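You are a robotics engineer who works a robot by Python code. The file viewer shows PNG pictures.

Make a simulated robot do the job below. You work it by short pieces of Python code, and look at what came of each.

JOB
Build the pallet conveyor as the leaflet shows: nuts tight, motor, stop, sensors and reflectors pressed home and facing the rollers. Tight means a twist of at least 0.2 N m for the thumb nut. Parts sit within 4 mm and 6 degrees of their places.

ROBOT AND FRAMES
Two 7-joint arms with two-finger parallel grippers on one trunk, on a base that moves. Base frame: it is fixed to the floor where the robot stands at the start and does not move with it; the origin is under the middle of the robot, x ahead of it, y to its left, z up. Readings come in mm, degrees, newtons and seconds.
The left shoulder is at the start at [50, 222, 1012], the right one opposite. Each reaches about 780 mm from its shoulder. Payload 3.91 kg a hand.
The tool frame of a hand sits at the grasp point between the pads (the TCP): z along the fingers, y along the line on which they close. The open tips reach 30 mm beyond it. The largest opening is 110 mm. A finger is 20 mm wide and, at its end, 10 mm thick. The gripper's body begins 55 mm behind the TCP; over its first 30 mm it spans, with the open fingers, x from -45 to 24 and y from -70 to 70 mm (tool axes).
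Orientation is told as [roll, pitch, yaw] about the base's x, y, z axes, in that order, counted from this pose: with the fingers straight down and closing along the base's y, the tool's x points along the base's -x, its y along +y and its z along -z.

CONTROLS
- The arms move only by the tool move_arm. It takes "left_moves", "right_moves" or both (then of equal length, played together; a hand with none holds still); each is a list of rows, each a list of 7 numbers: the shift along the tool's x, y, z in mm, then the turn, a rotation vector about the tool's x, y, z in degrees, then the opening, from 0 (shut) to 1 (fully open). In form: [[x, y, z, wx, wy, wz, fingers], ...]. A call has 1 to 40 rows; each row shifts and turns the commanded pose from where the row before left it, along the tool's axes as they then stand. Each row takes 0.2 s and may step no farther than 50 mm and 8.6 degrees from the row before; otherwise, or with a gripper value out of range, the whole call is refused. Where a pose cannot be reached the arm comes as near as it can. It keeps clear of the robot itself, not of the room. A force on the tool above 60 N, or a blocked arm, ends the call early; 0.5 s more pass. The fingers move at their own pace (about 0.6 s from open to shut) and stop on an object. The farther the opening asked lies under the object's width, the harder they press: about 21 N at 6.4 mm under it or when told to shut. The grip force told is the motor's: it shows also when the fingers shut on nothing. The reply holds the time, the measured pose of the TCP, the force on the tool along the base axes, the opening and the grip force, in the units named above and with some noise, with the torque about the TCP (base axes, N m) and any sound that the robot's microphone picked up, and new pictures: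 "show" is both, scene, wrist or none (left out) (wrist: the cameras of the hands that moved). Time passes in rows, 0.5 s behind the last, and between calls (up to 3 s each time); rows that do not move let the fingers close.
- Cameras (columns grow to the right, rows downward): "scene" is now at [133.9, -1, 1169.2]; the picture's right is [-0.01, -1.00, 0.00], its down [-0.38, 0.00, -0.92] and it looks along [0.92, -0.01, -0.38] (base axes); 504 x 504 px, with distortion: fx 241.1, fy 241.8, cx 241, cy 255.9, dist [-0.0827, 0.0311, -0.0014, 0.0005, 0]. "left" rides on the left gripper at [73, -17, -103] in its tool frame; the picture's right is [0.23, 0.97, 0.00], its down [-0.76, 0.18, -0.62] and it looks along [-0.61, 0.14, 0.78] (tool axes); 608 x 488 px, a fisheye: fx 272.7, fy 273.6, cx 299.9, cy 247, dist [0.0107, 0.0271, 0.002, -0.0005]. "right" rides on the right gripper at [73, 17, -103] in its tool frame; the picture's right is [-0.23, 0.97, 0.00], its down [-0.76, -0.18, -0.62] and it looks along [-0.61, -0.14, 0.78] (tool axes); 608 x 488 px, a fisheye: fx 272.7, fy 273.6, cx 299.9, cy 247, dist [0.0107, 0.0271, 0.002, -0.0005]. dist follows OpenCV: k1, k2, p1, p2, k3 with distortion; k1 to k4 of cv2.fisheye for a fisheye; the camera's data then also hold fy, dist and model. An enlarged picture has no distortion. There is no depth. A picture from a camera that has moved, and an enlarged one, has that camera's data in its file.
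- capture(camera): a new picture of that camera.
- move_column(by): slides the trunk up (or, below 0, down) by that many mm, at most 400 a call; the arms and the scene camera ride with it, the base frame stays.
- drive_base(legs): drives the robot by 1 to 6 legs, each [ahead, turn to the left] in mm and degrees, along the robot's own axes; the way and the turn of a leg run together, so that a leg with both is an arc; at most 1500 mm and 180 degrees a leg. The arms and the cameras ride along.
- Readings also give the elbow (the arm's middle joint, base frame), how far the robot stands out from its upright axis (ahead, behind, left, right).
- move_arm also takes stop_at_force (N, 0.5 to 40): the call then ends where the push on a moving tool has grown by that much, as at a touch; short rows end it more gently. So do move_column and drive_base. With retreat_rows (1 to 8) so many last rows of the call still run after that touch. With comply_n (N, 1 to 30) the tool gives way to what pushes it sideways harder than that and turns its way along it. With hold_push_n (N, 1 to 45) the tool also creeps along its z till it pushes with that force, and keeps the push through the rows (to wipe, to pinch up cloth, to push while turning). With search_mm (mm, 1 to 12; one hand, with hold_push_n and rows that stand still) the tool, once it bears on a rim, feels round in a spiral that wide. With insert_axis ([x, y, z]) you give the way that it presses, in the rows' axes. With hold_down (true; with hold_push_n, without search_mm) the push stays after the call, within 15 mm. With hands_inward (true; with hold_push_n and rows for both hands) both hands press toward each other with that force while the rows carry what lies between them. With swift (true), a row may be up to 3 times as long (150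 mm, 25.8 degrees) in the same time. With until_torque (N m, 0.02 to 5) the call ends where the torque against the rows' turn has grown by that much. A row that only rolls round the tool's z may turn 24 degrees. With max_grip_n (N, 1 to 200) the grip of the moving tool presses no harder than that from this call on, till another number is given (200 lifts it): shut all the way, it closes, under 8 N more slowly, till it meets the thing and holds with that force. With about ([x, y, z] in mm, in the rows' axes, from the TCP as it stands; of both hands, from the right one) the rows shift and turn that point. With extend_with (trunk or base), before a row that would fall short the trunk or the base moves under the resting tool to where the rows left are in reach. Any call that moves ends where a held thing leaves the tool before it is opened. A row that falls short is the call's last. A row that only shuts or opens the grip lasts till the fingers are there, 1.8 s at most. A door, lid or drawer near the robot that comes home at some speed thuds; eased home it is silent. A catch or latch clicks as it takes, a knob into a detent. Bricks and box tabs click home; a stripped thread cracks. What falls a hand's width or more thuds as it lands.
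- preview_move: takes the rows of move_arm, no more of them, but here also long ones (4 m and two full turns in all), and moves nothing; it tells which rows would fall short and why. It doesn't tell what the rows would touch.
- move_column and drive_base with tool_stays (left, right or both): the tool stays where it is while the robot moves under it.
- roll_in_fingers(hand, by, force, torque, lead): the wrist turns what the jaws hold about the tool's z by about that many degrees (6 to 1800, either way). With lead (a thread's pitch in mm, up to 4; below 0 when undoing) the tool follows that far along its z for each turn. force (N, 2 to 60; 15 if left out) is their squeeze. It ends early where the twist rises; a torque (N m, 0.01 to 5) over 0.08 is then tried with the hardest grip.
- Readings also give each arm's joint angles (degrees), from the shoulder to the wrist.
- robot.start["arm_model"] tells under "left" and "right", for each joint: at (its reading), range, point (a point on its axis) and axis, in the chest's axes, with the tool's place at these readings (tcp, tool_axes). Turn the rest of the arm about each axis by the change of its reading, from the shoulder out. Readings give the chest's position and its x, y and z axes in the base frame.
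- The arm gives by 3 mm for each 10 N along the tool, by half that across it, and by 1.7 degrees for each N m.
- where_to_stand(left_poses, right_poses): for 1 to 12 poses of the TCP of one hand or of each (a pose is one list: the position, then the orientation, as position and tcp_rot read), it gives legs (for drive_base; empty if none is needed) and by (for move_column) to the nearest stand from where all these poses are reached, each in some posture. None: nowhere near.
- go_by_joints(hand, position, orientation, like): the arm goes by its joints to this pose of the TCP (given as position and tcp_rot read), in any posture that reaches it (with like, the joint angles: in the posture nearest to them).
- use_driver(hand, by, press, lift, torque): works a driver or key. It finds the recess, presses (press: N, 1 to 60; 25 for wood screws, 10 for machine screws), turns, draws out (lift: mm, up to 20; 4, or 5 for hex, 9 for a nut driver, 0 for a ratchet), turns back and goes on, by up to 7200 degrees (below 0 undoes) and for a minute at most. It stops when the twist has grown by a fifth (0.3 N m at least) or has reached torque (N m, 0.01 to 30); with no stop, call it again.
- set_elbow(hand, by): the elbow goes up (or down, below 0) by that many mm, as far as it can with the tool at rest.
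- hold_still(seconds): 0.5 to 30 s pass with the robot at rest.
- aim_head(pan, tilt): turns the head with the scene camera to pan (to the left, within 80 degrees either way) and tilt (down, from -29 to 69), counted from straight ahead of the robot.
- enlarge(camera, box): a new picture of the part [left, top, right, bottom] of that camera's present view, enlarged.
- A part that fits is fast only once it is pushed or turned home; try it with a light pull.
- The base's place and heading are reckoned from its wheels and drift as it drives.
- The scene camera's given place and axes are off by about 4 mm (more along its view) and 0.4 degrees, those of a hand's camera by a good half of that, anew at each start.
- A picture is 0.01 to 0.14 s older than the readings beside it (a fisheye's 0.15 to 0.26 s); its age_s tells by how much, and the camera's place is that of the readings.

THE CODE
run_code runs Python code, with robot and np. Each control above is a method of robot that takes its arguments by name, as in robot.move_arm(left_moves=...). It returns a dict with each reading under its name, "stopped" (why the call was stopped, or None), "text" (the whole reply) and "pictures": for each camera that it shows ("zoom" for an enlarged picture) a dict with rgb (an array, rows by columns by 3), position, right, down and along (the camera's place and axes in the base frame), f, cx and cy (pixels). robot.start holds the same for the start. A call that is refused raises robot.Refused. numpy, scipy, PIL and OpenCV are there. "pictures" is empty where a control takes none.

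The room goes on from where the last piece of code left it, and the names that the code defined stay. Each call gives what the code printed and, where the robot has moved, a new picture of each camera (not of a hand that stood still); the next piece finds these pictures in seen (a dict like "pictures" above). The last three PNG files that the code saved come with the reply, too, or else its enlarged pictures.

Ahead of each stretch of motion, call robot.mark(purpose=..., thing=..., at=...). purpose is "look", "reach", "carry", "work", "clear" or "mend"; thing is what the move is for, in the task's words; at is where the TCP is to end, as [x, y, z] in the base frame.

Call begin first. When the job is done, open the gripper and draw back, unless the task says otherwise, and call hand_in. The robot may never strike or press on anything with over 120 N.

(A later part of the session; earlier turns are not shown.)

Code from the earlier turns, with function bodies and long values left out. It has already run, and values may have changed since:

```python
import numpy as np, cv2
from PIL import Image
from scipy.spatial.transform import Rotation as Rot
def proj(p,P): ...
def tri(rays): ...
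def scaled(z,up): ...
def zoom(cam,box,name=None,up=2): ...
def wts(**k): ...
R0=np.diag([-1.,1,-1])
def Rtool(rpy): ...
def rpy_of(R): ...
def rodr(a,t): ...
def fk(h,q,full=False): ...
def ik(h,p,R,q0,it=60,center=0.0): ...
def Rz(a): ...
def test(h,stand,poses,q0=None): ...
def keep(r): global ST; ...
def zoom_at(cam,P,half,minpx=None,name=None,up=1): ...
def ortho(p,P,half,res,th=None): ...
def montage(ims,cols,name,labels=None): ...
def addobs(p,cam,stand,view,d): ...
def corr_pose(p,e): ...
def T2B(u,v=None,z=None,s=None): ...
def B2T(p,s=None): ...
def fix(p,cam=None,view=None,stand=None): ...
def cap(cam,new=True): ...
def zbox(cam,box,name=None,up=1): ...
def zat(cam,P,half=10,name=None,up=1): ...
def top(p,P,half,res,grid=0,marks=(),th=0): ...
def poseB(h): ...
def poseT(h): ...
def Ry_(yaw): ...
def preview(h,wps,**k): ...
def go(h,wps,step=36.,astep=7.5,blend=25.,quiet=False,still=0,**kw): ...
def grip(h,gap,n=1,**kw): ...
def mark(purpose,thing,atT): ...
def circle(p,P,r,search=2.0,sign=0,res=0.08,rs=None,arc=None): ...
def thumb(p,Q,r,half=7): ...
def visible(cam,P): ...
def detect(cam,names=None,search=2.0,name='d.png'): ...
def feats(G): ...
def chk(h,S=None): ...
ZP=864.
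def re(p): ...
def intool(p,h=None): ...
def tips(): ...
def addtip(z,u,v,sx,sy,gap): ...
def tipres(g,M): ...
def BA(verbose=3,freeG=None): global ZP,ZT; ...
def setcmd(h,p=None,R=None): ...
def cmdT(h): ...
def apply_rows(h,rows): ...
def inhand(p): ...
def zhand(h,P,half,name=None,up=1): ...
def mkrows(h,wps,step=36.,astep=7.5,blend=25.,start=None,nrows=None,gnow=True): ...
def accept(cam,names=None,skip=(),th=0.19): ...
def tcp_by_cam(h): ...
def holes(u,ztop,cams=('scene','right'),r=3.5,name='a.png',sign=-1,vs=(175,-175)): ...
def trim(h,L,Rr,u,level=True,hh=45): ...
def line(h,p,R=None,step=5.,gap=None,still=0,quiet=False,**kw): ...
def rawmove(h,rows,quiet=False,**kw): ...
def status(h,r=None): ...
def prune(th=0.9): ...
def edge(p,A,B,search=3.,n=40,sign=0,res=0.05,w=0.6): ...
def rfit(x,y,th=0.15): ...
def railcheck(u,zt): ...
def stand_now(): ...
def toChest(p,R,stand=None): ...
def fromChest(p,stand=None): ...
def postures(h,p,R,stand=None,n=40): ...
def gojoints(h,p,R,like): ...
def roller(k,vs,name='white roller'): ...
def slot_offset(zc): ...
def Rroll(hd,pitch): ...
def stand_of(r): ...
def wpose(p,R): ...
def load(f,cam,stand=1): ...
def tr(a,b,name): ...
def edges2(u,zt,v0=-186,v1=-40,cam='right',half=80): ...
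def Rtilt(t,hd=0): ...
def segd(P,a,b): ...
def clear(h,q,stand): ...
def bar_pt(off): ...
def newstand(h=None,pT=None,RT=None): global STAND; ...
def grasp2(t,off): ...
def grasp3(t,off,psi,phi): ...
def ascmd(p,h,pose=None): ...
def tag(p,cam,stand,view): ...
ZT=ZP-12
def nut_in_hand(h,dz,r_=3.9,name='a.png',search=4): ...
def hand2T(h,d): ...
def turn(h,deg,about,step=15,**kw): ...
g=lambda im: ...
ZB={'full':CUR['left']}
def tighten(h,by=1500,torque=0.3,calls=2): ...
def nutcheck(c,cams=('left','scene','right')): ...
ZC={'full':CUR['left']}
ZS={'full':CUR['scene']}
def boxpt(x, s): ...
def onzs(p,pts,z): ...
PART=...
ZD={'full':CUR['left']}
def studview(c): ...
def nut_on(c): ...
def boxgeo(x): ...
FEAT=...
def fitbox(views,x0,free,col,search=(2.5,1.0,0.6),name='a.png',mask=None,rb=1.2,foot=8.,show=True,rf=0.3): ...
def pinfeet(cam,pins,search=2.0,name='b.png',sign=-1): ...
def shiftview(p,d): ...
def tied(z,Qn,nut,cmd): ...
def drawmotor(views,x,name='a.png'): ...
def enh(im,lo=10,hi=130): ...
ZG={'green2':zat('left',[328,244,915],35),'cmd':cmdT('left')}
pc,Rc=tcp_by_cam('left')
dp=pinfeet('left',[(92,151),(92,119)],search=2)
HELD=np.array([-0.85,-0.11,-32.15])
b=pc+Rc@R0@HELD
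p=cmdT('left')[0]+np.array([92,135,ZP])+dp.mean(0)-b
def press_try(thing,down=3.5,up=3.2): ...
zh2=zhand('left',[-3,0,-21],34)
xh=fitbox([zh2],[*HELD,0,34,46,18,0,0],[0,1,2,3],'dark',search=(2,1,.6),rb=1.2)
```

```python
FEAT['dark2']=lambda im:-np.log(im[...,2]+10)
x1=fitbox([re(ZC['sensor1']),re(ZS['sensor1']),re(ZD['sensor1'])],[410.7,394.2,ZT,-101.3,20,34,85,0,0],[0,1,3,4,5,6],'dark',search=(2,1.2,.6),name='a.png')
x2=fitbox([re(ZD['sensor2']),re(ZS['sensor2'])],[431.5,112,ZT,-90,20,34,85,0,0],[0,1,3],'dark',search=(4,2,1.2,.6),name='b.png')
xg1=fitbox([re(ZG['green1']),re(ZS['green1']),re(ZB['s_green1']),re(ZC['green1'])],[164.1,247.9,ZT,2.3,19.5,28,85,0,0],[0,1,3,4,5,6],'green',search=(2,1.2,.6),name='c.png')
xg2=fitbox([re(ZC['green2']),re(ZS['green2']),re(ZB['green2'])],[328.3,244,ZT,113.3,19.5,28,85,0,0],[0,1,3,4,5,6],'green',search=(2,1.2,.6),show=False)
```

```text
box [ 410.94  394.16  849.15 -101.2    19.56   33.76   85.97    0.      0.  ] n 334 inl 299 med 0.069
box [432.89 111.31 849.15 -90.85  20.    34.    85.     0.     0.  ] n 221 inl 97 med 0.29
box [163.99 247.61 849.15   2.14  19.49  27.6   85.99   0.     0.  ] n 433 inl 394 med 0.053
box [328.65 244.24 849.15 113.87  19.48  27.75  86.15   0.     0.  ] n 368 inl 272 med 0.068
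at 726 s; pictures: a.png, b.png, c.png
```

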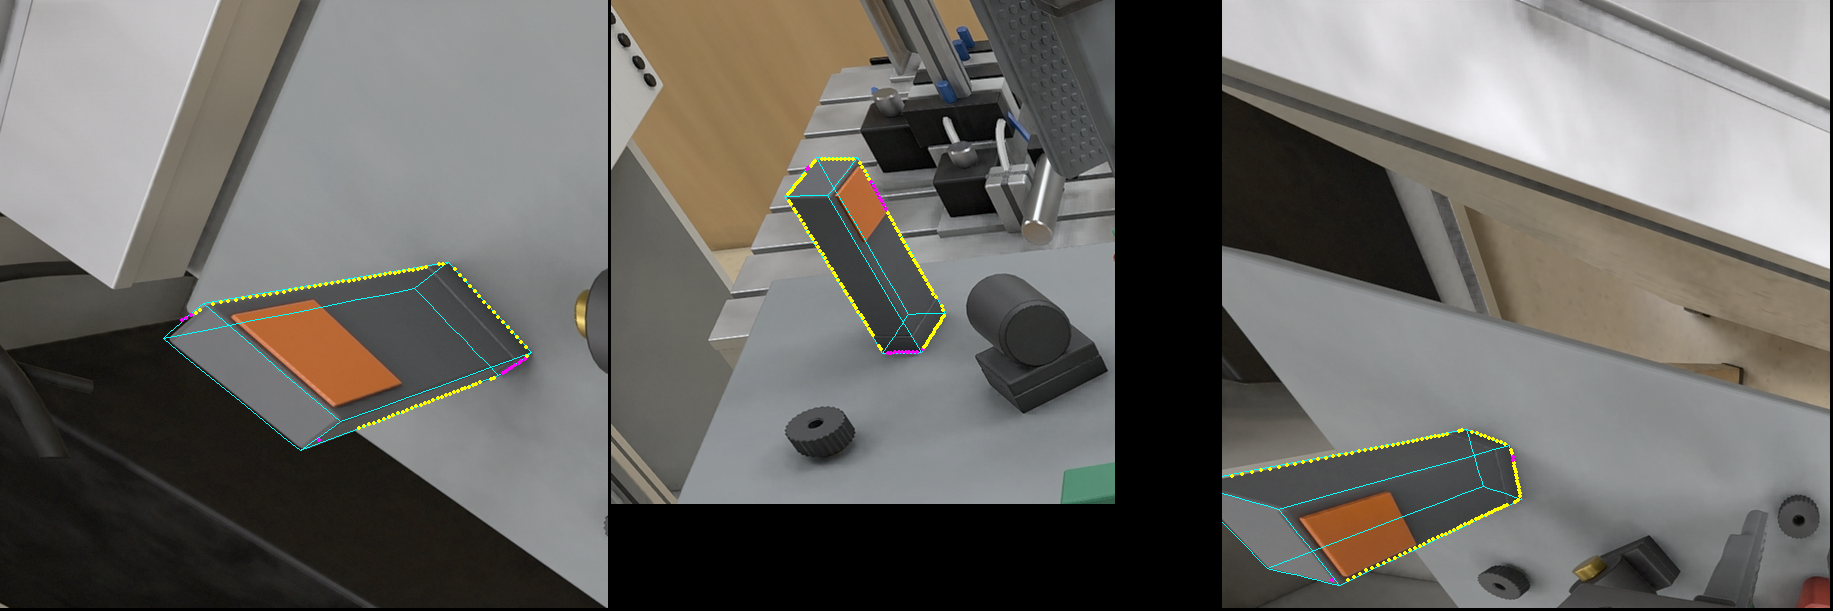

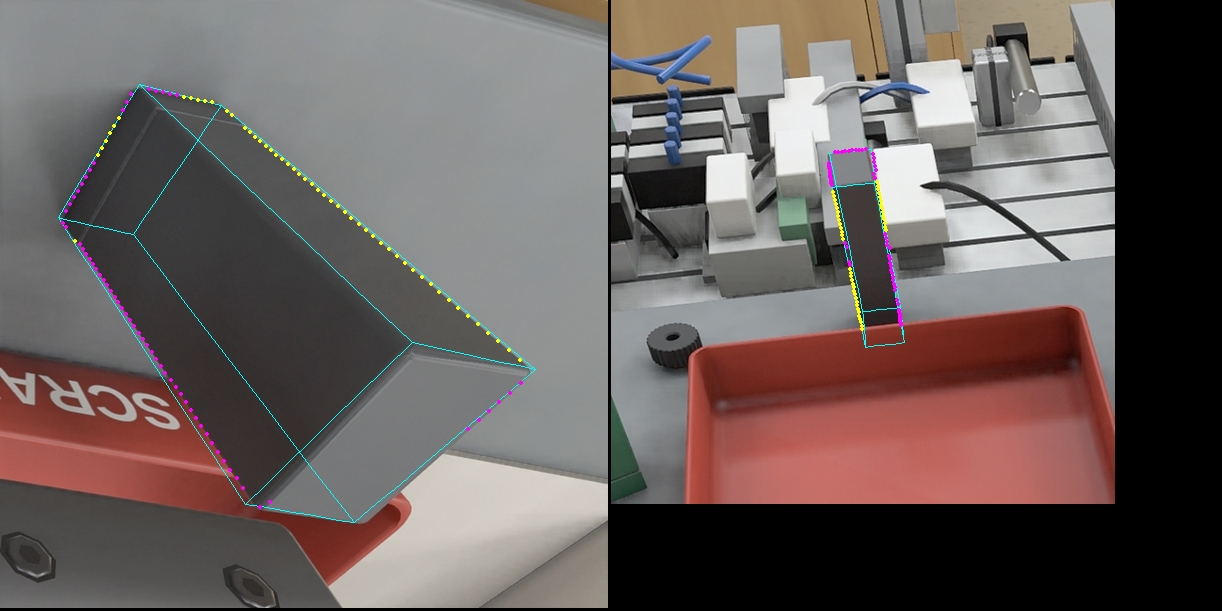

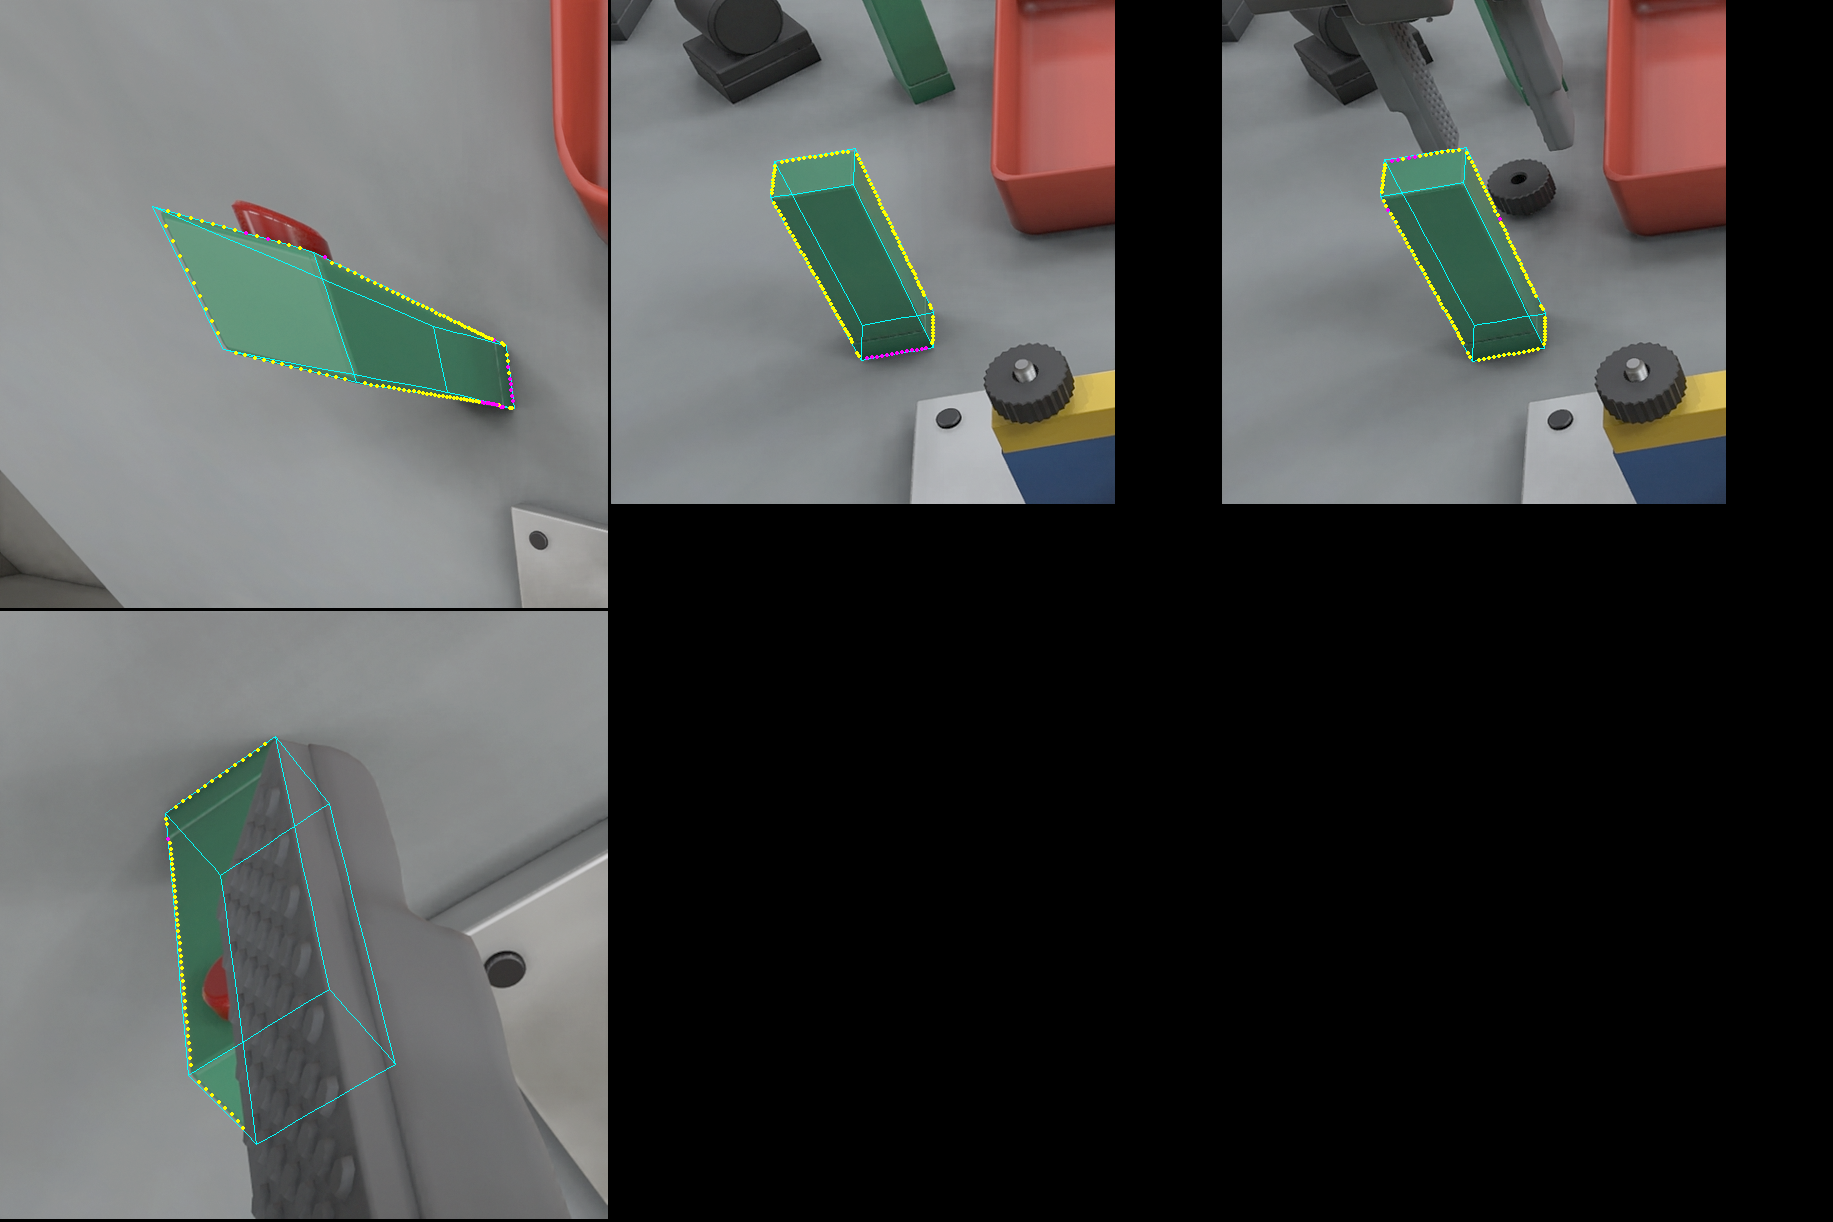

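```python
x2=fitbox([re(ZD['sensor2']),re(ZS['sensor2'])],[432,111.5,ZT,-90,19.6,33.8,86,0,0],[0,1,3],'dark',search=(2,1.2,.6),name='b.png')
for n,x in(('sensor1',x1),('sensor2',x2),('green1',xg1),('green2',xg2)): PART[n]=dict(c=x[:2].copy(),hd=x[3],d=19.6,w=33.8 if n[0]=='s' else 27.7,h=86)
def Rlean(yaw,t): return Ry_(yaw)@Rot.from_euler('y',t,degrees=True).as_matrix()
q=np.array(ST['left_joint angles']);st=stand_now()
for n,P,R in(('s2',[*x2[:2],925],Rlean(x2[3]+270,10)),('s2 up',[*x2[:2],985],Rlean(x2[3]+270,10)),('P1',[92,22.5,937],Rlean(90,10)),('s1',[*x1[:2],925],Rlean(x1[3]+270,10)),('s1 up',[*x1[:2],1040],Rlean(x1[3]+270,10)),('P2',[92,-112.5,937],Rlean(90,10))):
    pc_,Rc_=toChest(P,R);qq,e,a=ik('left',pc_,Rc_,np.array([80,80,-80,60,-90,85,10.]),center=.3);print(n,qq.round(),round(e,1),round(a,1),clear('left',qq,st))
p=cmdT('left')[0];c=PART['sensor2']['c'];Rg=Rlean(PART['sensor2']['hd']+270,10)
wps=[([p[0],p[1],985],180,54),([c[0],c[1],990],Rg,54),([c[0],c[1],925],Rg,54)]
r=preview('left',wps,blend=22)
```

```text
box [433.24 112.03 849.15 -88.92  19.6   33.8   86.     0.     0.  ] n 233 inl 127 med 0.178
s2 [ 82.  70. -84.  46. -96.  79.  33.] 0.0 0.0 {'upper': 247, 'fore': 103, 'wrist': 89, 'el': array([ 145.,  245., 1128.])}
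s2 up [ 93.  70. -88.  46. -98.  86.  33.] 0.0 0.0 {'upper': 252, 'fore': 113, 'wrist': 94, 'el': array([ 145.,  245., 1150.])}
P1 [ 65.  90. -69. 132. -94.  77.   8.] 0.0 0.0 {'upper': 349, 'fore': 171, 'wrist': 90, 'el': array([ 109.,  343., 1141.])}
s1 [ 52.  96. -73.  38. -69.  71. -15.] 0.0 0.0 {'upper': 371, 'fore': 360, 'wrist': 360, 'el': array([  95.,  365., 1154.])}
s1 up [  71.   92.  -41.   33. -112.   97.  -17.] 0.0 0.0 {'upper': 361, 'fore': 362, 'wrist': 360, 'el': array([ 103.,  353., 1155.])}
P2 [ 85.  61. -87. 111. -96.  80.  16.] 0.0 0.0 {'upper': 210, 'fore': 145, 'wrist': 82, 'el': array([ 150.,  203., 1129.])}
16 rows: every row is in reach
at 726 s; pictures: scene, b.png
```

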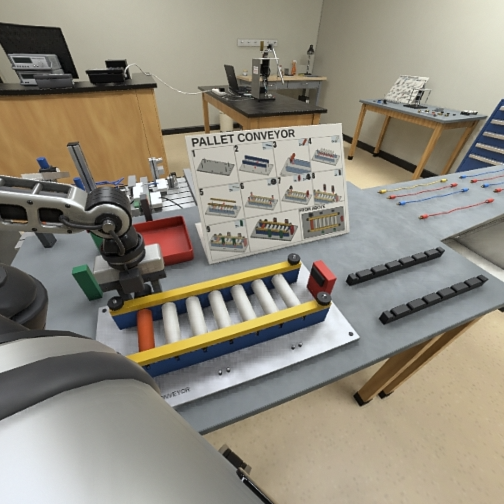

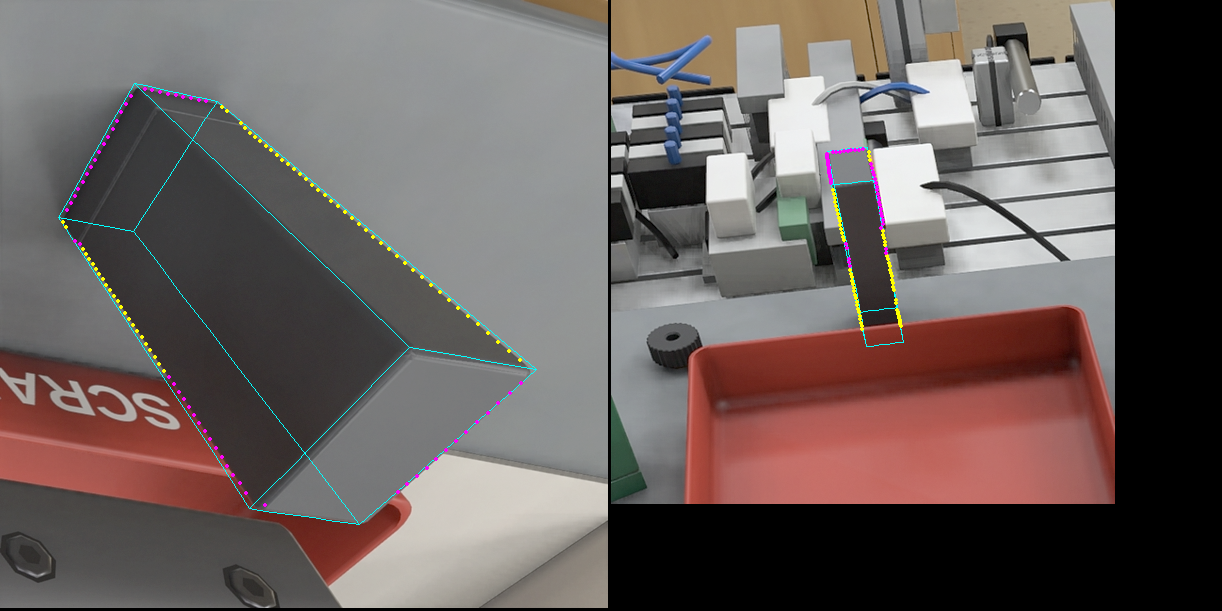

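```python
p=cmdT('left')[0];c=np.array([433,111.8]);Rg=Rlean(-89.5+270,10)
mark('clear','motor',[p[0],p[1],985])
r=line('left',p+[0,0,-2],gap=56,quiet=True)
wps=[([p[0],p[1],990],180,56),([c[0],c[1],992],Rg,56),([c[0],c[1],925],Rg,56)]
rows,path=mkrows('left',wps,34.,7.5,22.)
for w in rows[4:]: w[6]=38/110.
mark('reach','sensor',[c[0],c[1],925])
r=rawmove('left',rows+[[0,0,0,0,0,0,38/110.]]*3)
cap('left')
def held_T(x,h='left',pose=None):
    """box fitted in the hand frame -> bottom centre and heading in the table frame"""
    p,R=pose or cmdT(h);f,Rb=boxgeo(x);Rw=R@R0@Rb;return p+R@R0@np.array(x[:3]),Rw
zh=ascmd(zhand('left',[-5,0,-25],50),'left')
xx=fitbox([zh],[c[0],c[1],ZT,-89.5,19.6,33.8,86,0,0],[0,1,2,3],'dark',search=(4,2,1.2,.6))
```

```text
left T [431.94 112.35 924.7 ] rpy [   0.1     9.8  -179.41] meas-cmd [-1.06  0.55 -0.3 ] [-0.1   0.2   0.07] 
   F [0.2, -0.9, -0.5] M [0.02, 0.04, -0.03] gap 37.6 0.0 q [  66.   68.  -56.   47. -109.   84.   32.] elb [ 143.  247. 1105.] cz 1147.0 t 731.1
  > stops so far: 2
box [434.83 111.93 857.31 -86.78  19.6   33.8   86.     0.     0.  ] n 121 inl 89 med 0.073
at 731 s; pictures: scene, left, a.png
```

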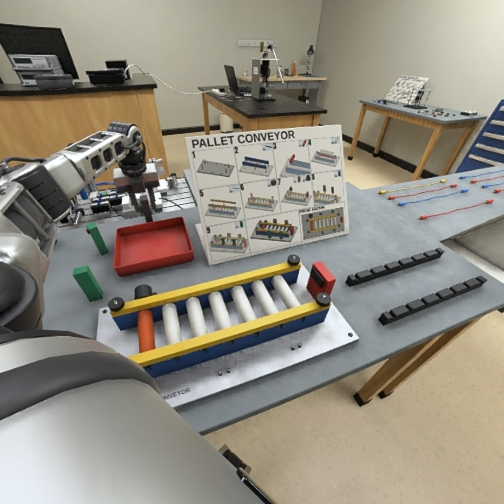

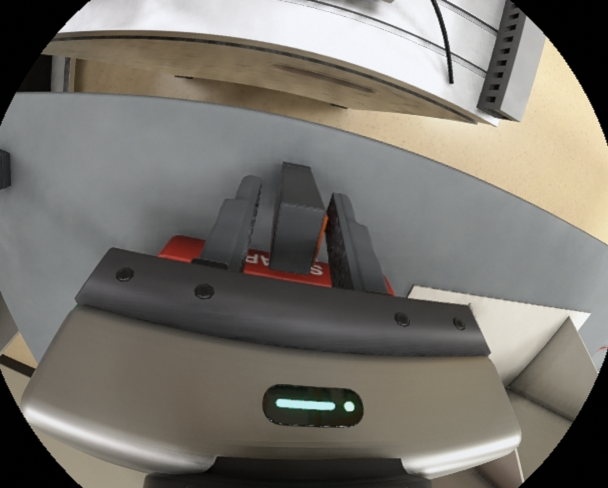

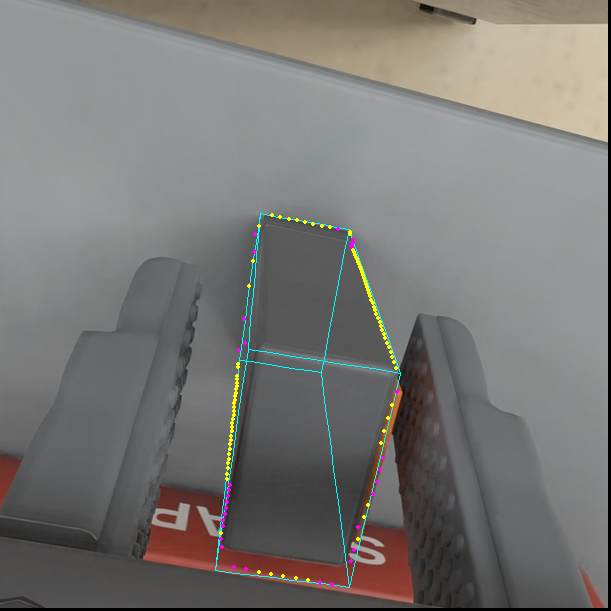

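```python
FEAT['grey']=lambda im:-np.log(im.mean(2)+10)-2.5*np.abs(im[...,0]-im[...,2])/(im.sum(2)+40)*3
zh=ascmd(zhand('left',[-6,0,-15],36),'left')
xx=fitbox([zh],[c[0],c[1],ZT,-89.5,19.6,33.8,86,0,0],[0,1,3],'grey',search=(2.5,1.2,.6))
xx2=fitbox([zh],xx,[0,1,2,3,4],'grey',search=(1.2,.6),show=False)
Image.fromarray(cv2.resize(enh(zh['rgb'],10,200),None,fx=1.8,fy=1.8,interpolation=cv2.INTER_CUBIC)).save('b.png')
```

```text
box [433.08 110.71 849.15 -87.23  19.6   33.8   86.     0.     0.  ] n 122 inl 56 med 0.234
box [433.57 110.61 851.01 -88.23  18.42  33.8   86.     0.     0.  ] n 123 inl 80 med 0.116
at 731 s; pictures: a.png, b.png
```

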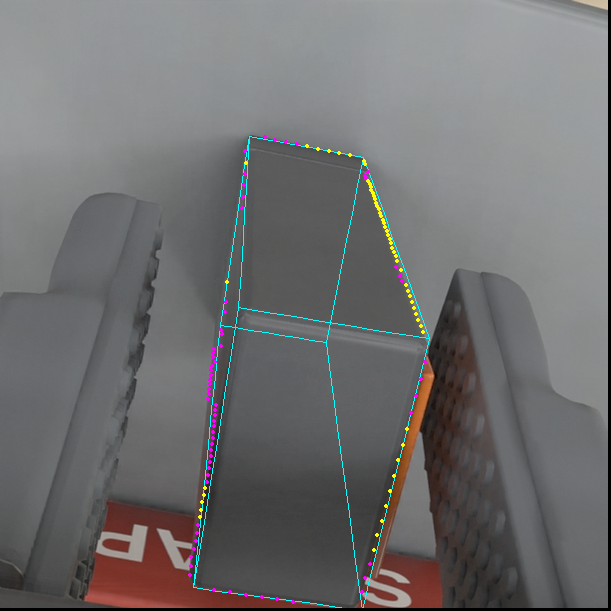

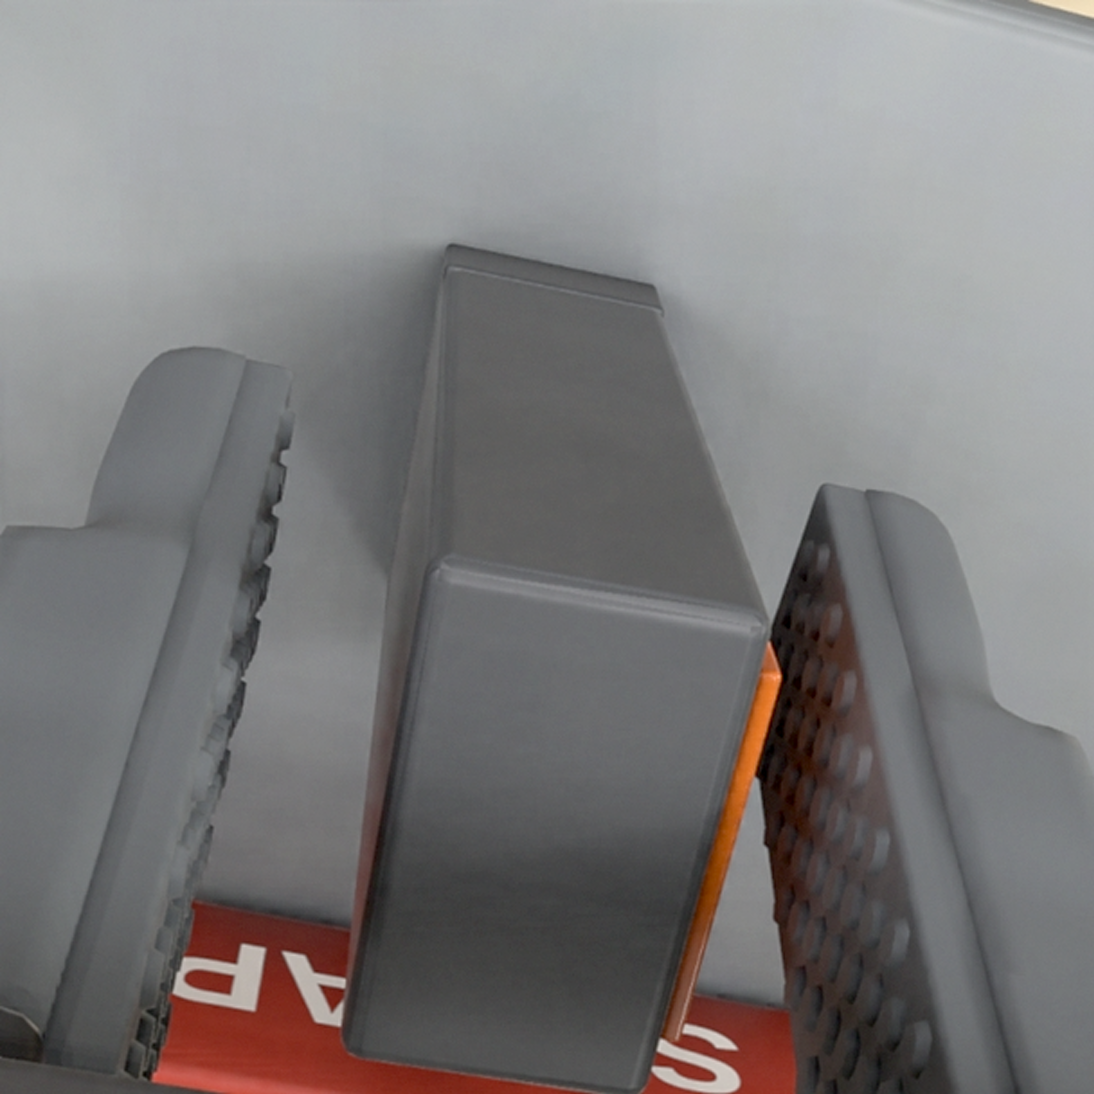

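```python
sc=lambda L:[((x+.5)/1.8-.5,(y+.5)/1.8-.5) for x,y in L]
print(cmdT('left')[0])
print('bottom',onzs(zh,sc([(449,243),(656,285)]),ZT))
print('top',onzs(zh,sc([(432,565),(770,615),(341,1052),(645,1095)]),ZT+85))
print('orange',onzs(zh,sc([(781,675),(684,1040)]),ZT+82))
```

```text
[433.  111.8 925. ]
bottom [[449.73 121.39 849.15]
 [450.34 101.63 849.15]]
top [[448.53 121.04 934.15]
 [449.79 101.63 934.15]
 [415.45 120.22 934.15]
 [416.2  100.39 934.15]]
orange [[445.26  99.23 931.15]
 [419.    98.23 931.15]]
at 731 s; pictures: none, as the robot has not moved
```

```python
Rg=Rlean(-88.3+270,10)
r=line('left',[432.9,110.2,925],R=Rg,gap=30,quiet=True,still=1)
r=grip('left',0,n=2)
cap('left');zhr=zhand('left',[-6,0,-15],38);zh=ascmd(zhr,'left')
Image.fromarray(cv2.resize(enh(zh['rgb'],10,200),None,fx=1.8,fy=1.8,interpolation=cv2.INTER_CUBIC)).save('b.png')
xx=fitbox([zh],[432.9,111.2,ZT,-88.3,19.6,33.8,86,0,0],[0,1,3],'grey',search=(1.5,1.0,.6))
```

```text
left T [431.37 111.94 925.3 ] rpy [   0.2     9.9  -178.41] meas-cmd [-1.53  1.74  0.3 ] [-0.2   0.09 -0.14] 
   F [0.2, -0.8, 0.2] M [0.0, -0.02, -0.01] gap 21.1 21.4 q [  66.   68.  -56.   47. -110.   84.   33.] elb [ 143.  245. 1104.] cz 1147.0 t 732.4
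  > stops so far: 2
box [433.37 110.59 849.15 -86.98  19.6   33.8   86.     0.     0.  ] n 132 inl 62 med 0.24
at 732 s; pictures: scene, left, b.png, a.png
```

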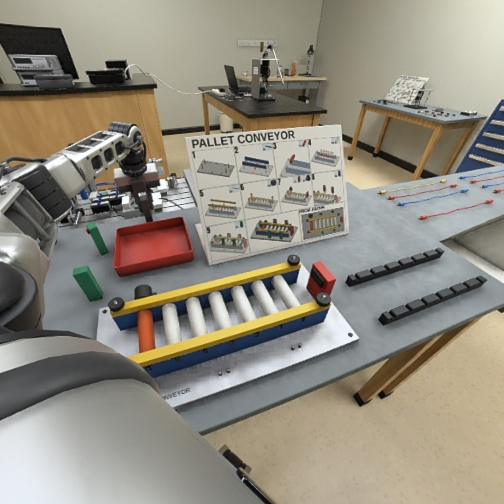

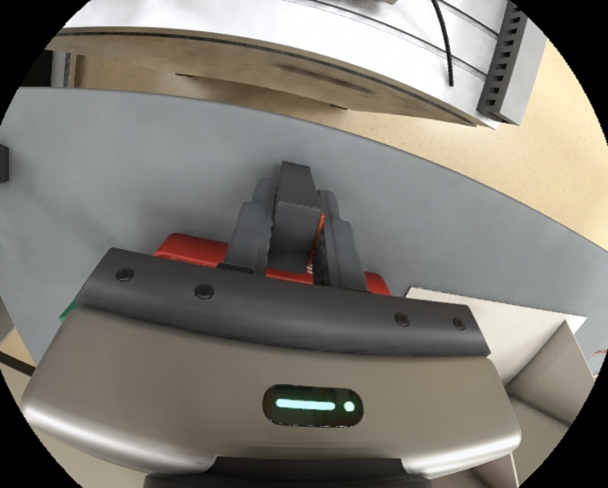

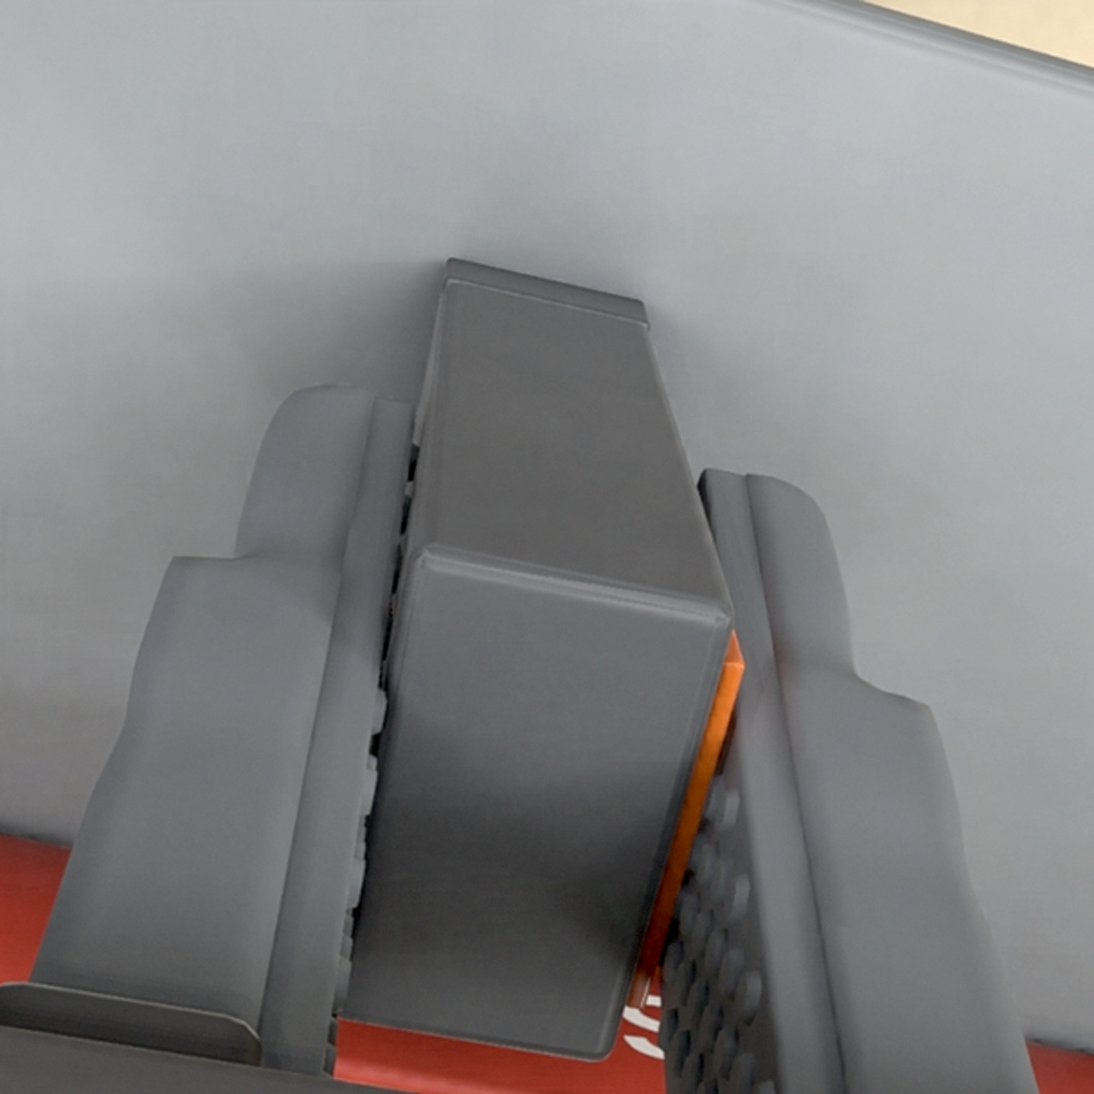

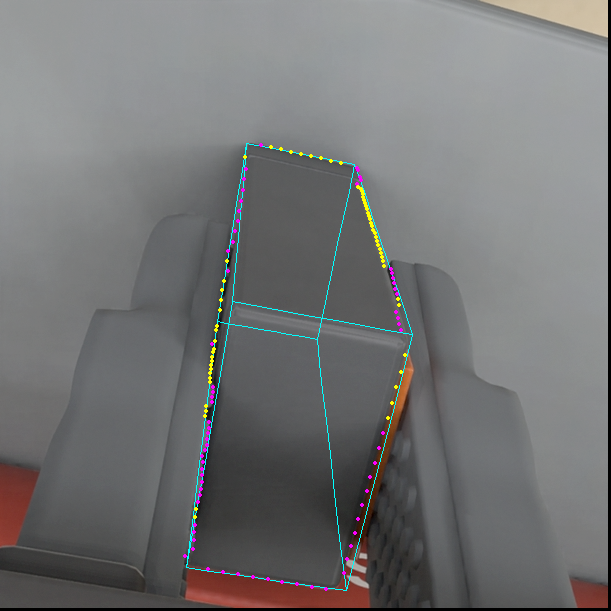

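```python
bt=onzs(zh,sc([(446,256),(643,301)]),ZT);tp=onzs(zh,sc([(420,547),(731,602),(611,1063)]),ZT+85);print(bt,tp)
pg,Rg=cmdT('left');hdg=-88.3
wdir=Rz(hdg)@[0,1,0]   # along the width, toward the camera
cen=bt.mean(0)-17*wdir;print('centre',cen,'rel',Rz(hdg).T@(cen-pg))
REL=Rz(hdg).T@(pg-cen)          # TCP in the part's frame
RREL=Rz(hdg).T@Rg
tgt=np.array([92,22.5,ZP]);pt=tgt+Rz(180)@REL;Rp=Rz(180)@RREL;print(pt,rpy_of(Rp))
wps=[([pg[0],pg[1],1012],Rg,None),([240,105,1035],Rz(-30)@Rg,None),([pt[0]+4,pt[1],1032],Rp,None),(pt+[0,0,62],Rp,None)]
r=preview('left',wps,blend=30)
```

```text
[[449.92 121.2  849.15]
 [450.49 101.2  849.15]] [[449.21 121.15 934.15]
 [450.3  102.23 934.15]
 [416.26 100.52 934.15]]
centre [433.21 110.7  849.15] rel [ -0.49   0.33 -75.85]
[ 91.51  22.83 937.  ] [-0. 10. 90.]
19 rows: every row is in reach
at 732 s; pictures: scene
```

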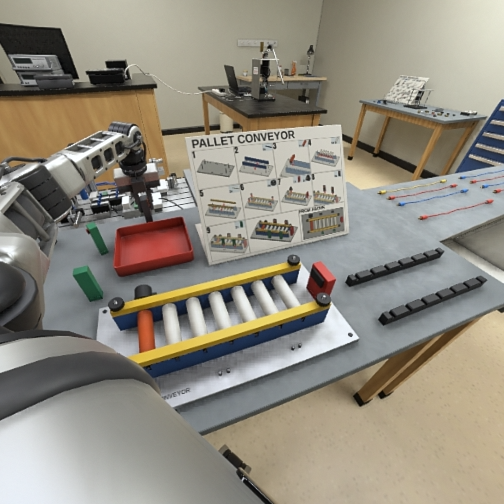

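```python
wps[-1]=(pt+[0,0,48],Rp,None)
mark('carry','sensor',pt)
r=go('left',wps,blend=30,still=3)
cap('left');detect('left',search=3)
zh3=ascmd(zhand('left',[-6,0,-15],38),'left',(pg,Rg))
Image.fromarray(cv2.resize(enh(zh3['rgb'],10,220),None,fx=1.8,fy=1.8,interpolation=cv2.INTER_CUBIC)).save('a.png')
```

```text
left T [ 91.99  22.87 984.4 ] rpy [-0.1  10.1  89.79] meas-cmd [ 0.48  0.04 -0.6 ] [-0.1  -0.1  -0.19] 
   F [-0.6, 0.5, -1.4] M [0.01, 0.0, 0.01] gap 21.1 21.3 q [ 61.  90. -54. 132. -87.  85.   8.] elb [ 108.  343. 1143.] cz 1142.7 t 737.2
  > stops so far: 2
at 737 s; pictures: scene, left, d.png, a.png
```

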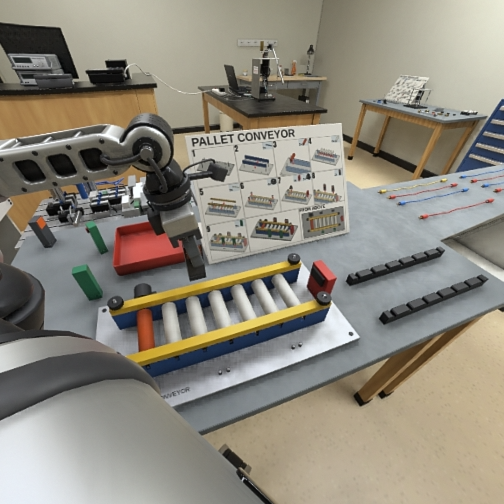

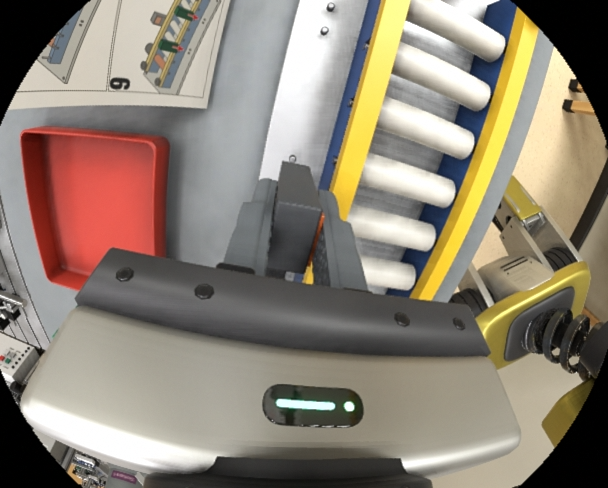

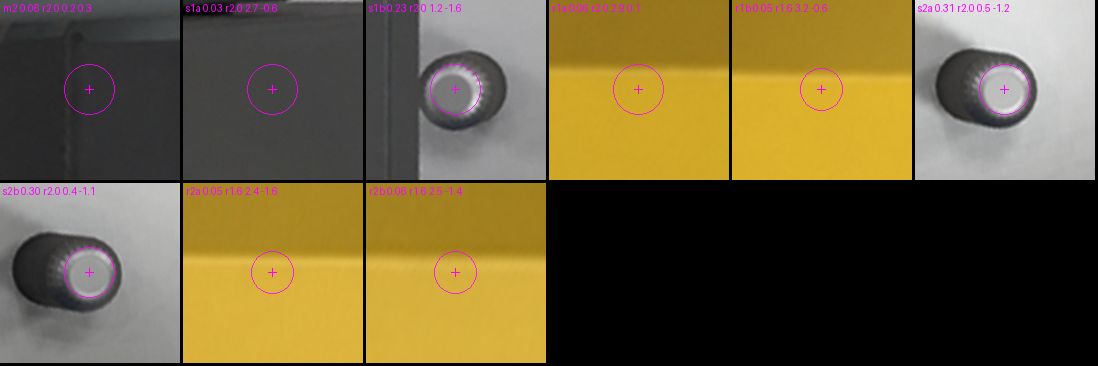

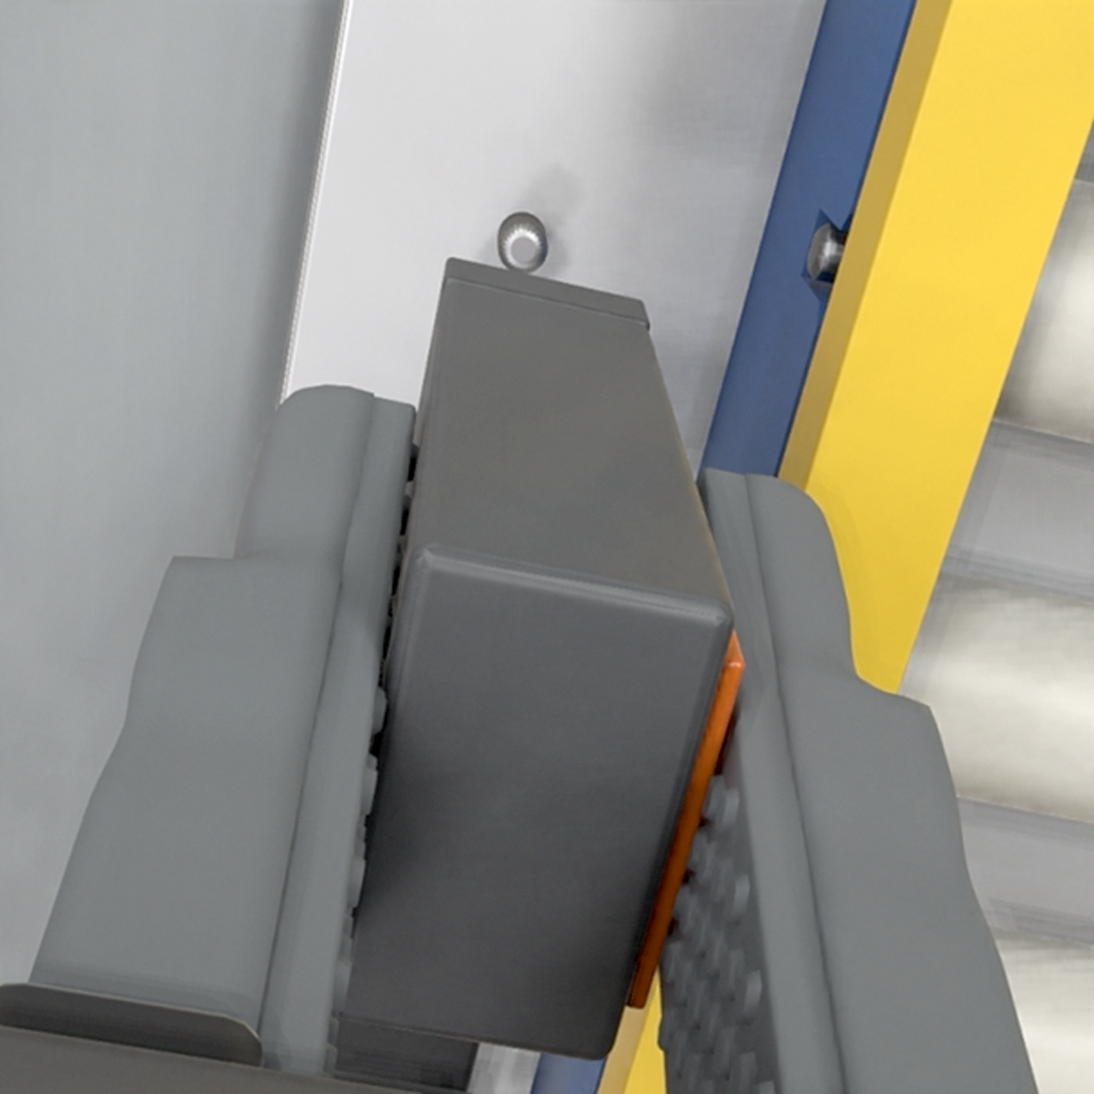

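```python
accept('left',names=('s2a','s2b'));BA(1)
dp=pinfeet('left',[(92,11.5),(92,-101.5),(92,-123.5)],search=2.5)
pc,Rc=tcp_by_cam('left')
b=pc+Rc@Rg.T@(cen-pg);Rpart=Rc@RREL.T;print('sensor bottom',b,Rot.from_matrix(Rpart).as_euler('xyz',degrees=True))
```

```text
{'H': 77.03, 'hp': 7.75, 'tw': 9.74, 'pb': 1.0, 'tz': 29.71} ZP 861.13 0.48 stand 6 [690.68 -37.57   9.31] [0.35 0.36 0.06]
l117 [ 0.14  0.67  0.51 -0.03  0.    0.  ] [0.1  0.06]
pin (92, 11.5) [ 0.58 -0.28  0.  ] 0.38
pin (92, -101.5) [-0.09 -0.03  0.  ] 0.44
pin (92, -123.5) [-0.22  0.04  0.  ] 0.44
TCP by camera [ 91.37  23.86 983.2 ] [-0.11  9.94 89.92] cmd [ 91.47  22.96 985.  ]
sensor bottom [ 92.    23.61 907.34] [ -0.06   0.11 179.94]
at 737 s; pictures: b.png
```

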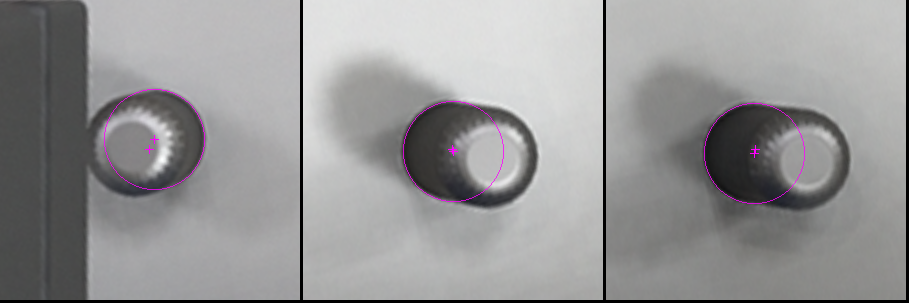

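```python
p=cmdT('left')[0]+np.array([92.65,22.22,ZP])-b;print(p)
Rn=Rz(-0.25)@cmdT('left')[1]
r=line('left',p+[0,0,30],R=Rn,step=18,quiet=True)
r=line('left',p+[0,0,11],step=10,quiet=True)
r=line('left',p+[0,0,-1.5],step=2.5,stop_at_force=6)
```

```text
[ 92.12  21.57 938.79]
left T [ 90.57  22.01 936.7 ] rpy [-0.1   9.9  89.79] meas-cmd [-1.55  0.44 -0.59] [ 0.1  -0.1   0.06] 
   F [-1.0, 0.8, 0.6] M [0.06, -0.03, -0.01] gap 21.1 21.3 q [ 55.  90. -59. 132. -94.  77.   8.] elb [ 113.  343. 1139.] cz 1142.7 t 740.2
  > heard: snap
  > stops so far: 2
at 740 s; pictures: scene, left
```

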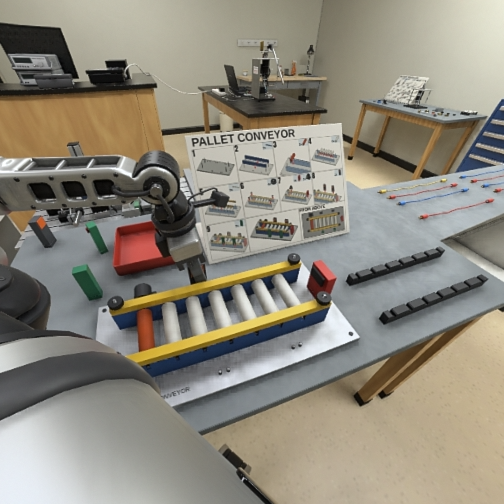

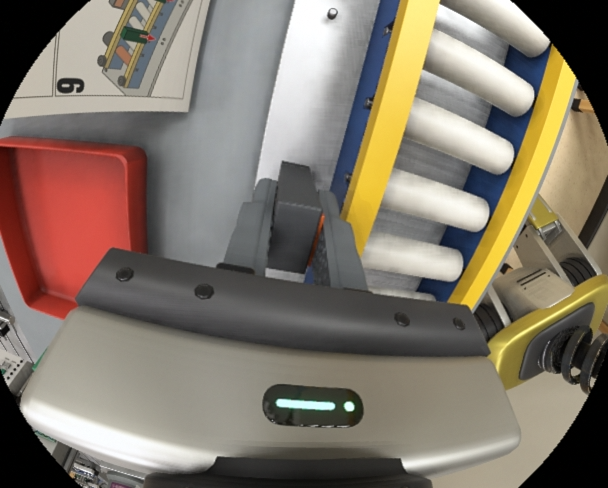

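```python
p1=press_try('sensor',down=4.2,up=2.2)
if ST['left_mean force'][2]<-2.5:
    Rc0=cmdT('left')[1]
    mark('clear','sensor',[p1[0],p1[1],1000])
    r=line('left',p1,gap=29,quiet=True)
    c=PART['sensor1']['c'];hdg=PART['sensor1']['hd'];Rg=Rlean(hdg+270,10);g=np.r_[c,925]+Rz(hdg)@[0.6,0,0]
    wps=[([p1[0],p1[1],1003],Rc0,29),([g[0],g[1],998],Rg,29),(g,Rg,29)]
    pr=preview('left',wps,blend=22)
    if 'every row' in pr['text']:
        rows,path=mkrows('left',wps,34.,7.5,22.)
        for w in rows[4:]: w[6]=38/110.
        mark('reach','sensor',g)
        r=rawmove('left',rows+[[0,0,0,0,0,0,38/110.]]*3)
        cap('left');zh=ascmd(zhand('left',[-6,0,-15],38),'left')
        Image.fromarray(cv2.resize(enh(zh['rgb'],10,200),None,fx=1.8,fy=1.8,interpolation=cv2.INTER_CUBIC)).save('b.png')
```

```text
left T [ 90.57  22.01 936.7 ] rpy [ 0.    9.9  89.79] meas-cmd [-1.55  0.44  3.61] [ 0.1  -0.    0.04] 
   F [-3.3, 2.4, 12.2] M [0.15, 0.06, -0.04] gap 21.1 21.1 q [ 54.  90. -59. 132. -94.  77.   8.] elb [ 113.  343. 1139.] cz 1142.0 t 741.3
  > stops so far: 2
left T [ 90.57  22.01 936.7 ] rpy [ 0.    9.9  89.79] meas-cmd [-1.55  0.44 -2.79] [ 0.1  -0.    0.04] 
   F [-2.7, 0.5, -5.3] M [-0.02, -0.2, 0.04] gap 21.1 20.8 q [ 54.  90. -59. 132. -94.  77.   8.] elb [ 113.  343. 1139.] cz 1143.6 t 742.4
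  > stops so far: 2
pushed [-3.07, 1.68, 11.61] 936.6999999999999 pulled [-2.85, 0.86, -5.36] 936.6999999999999
20 rows: every row is in reach
left T [409.59 394.43 924.1 ] rpy [ -0.1    9.9  169.19] meas-cmd [-1.24  0.86 -0.9 ] [0.12 0.08 0.41] 
   F [-0.4, 0.8, -0.3] M [-0.01, 0.02, 0.02] gap 38.0 0.1 q [ 52.  97. -73.  40. -68.  70. -14.] elb [  95.  368. 1156.] cz 1141.9 t 748.0
  > stops so far: 2
at 748 s; pictures: scene, left, b.png
```

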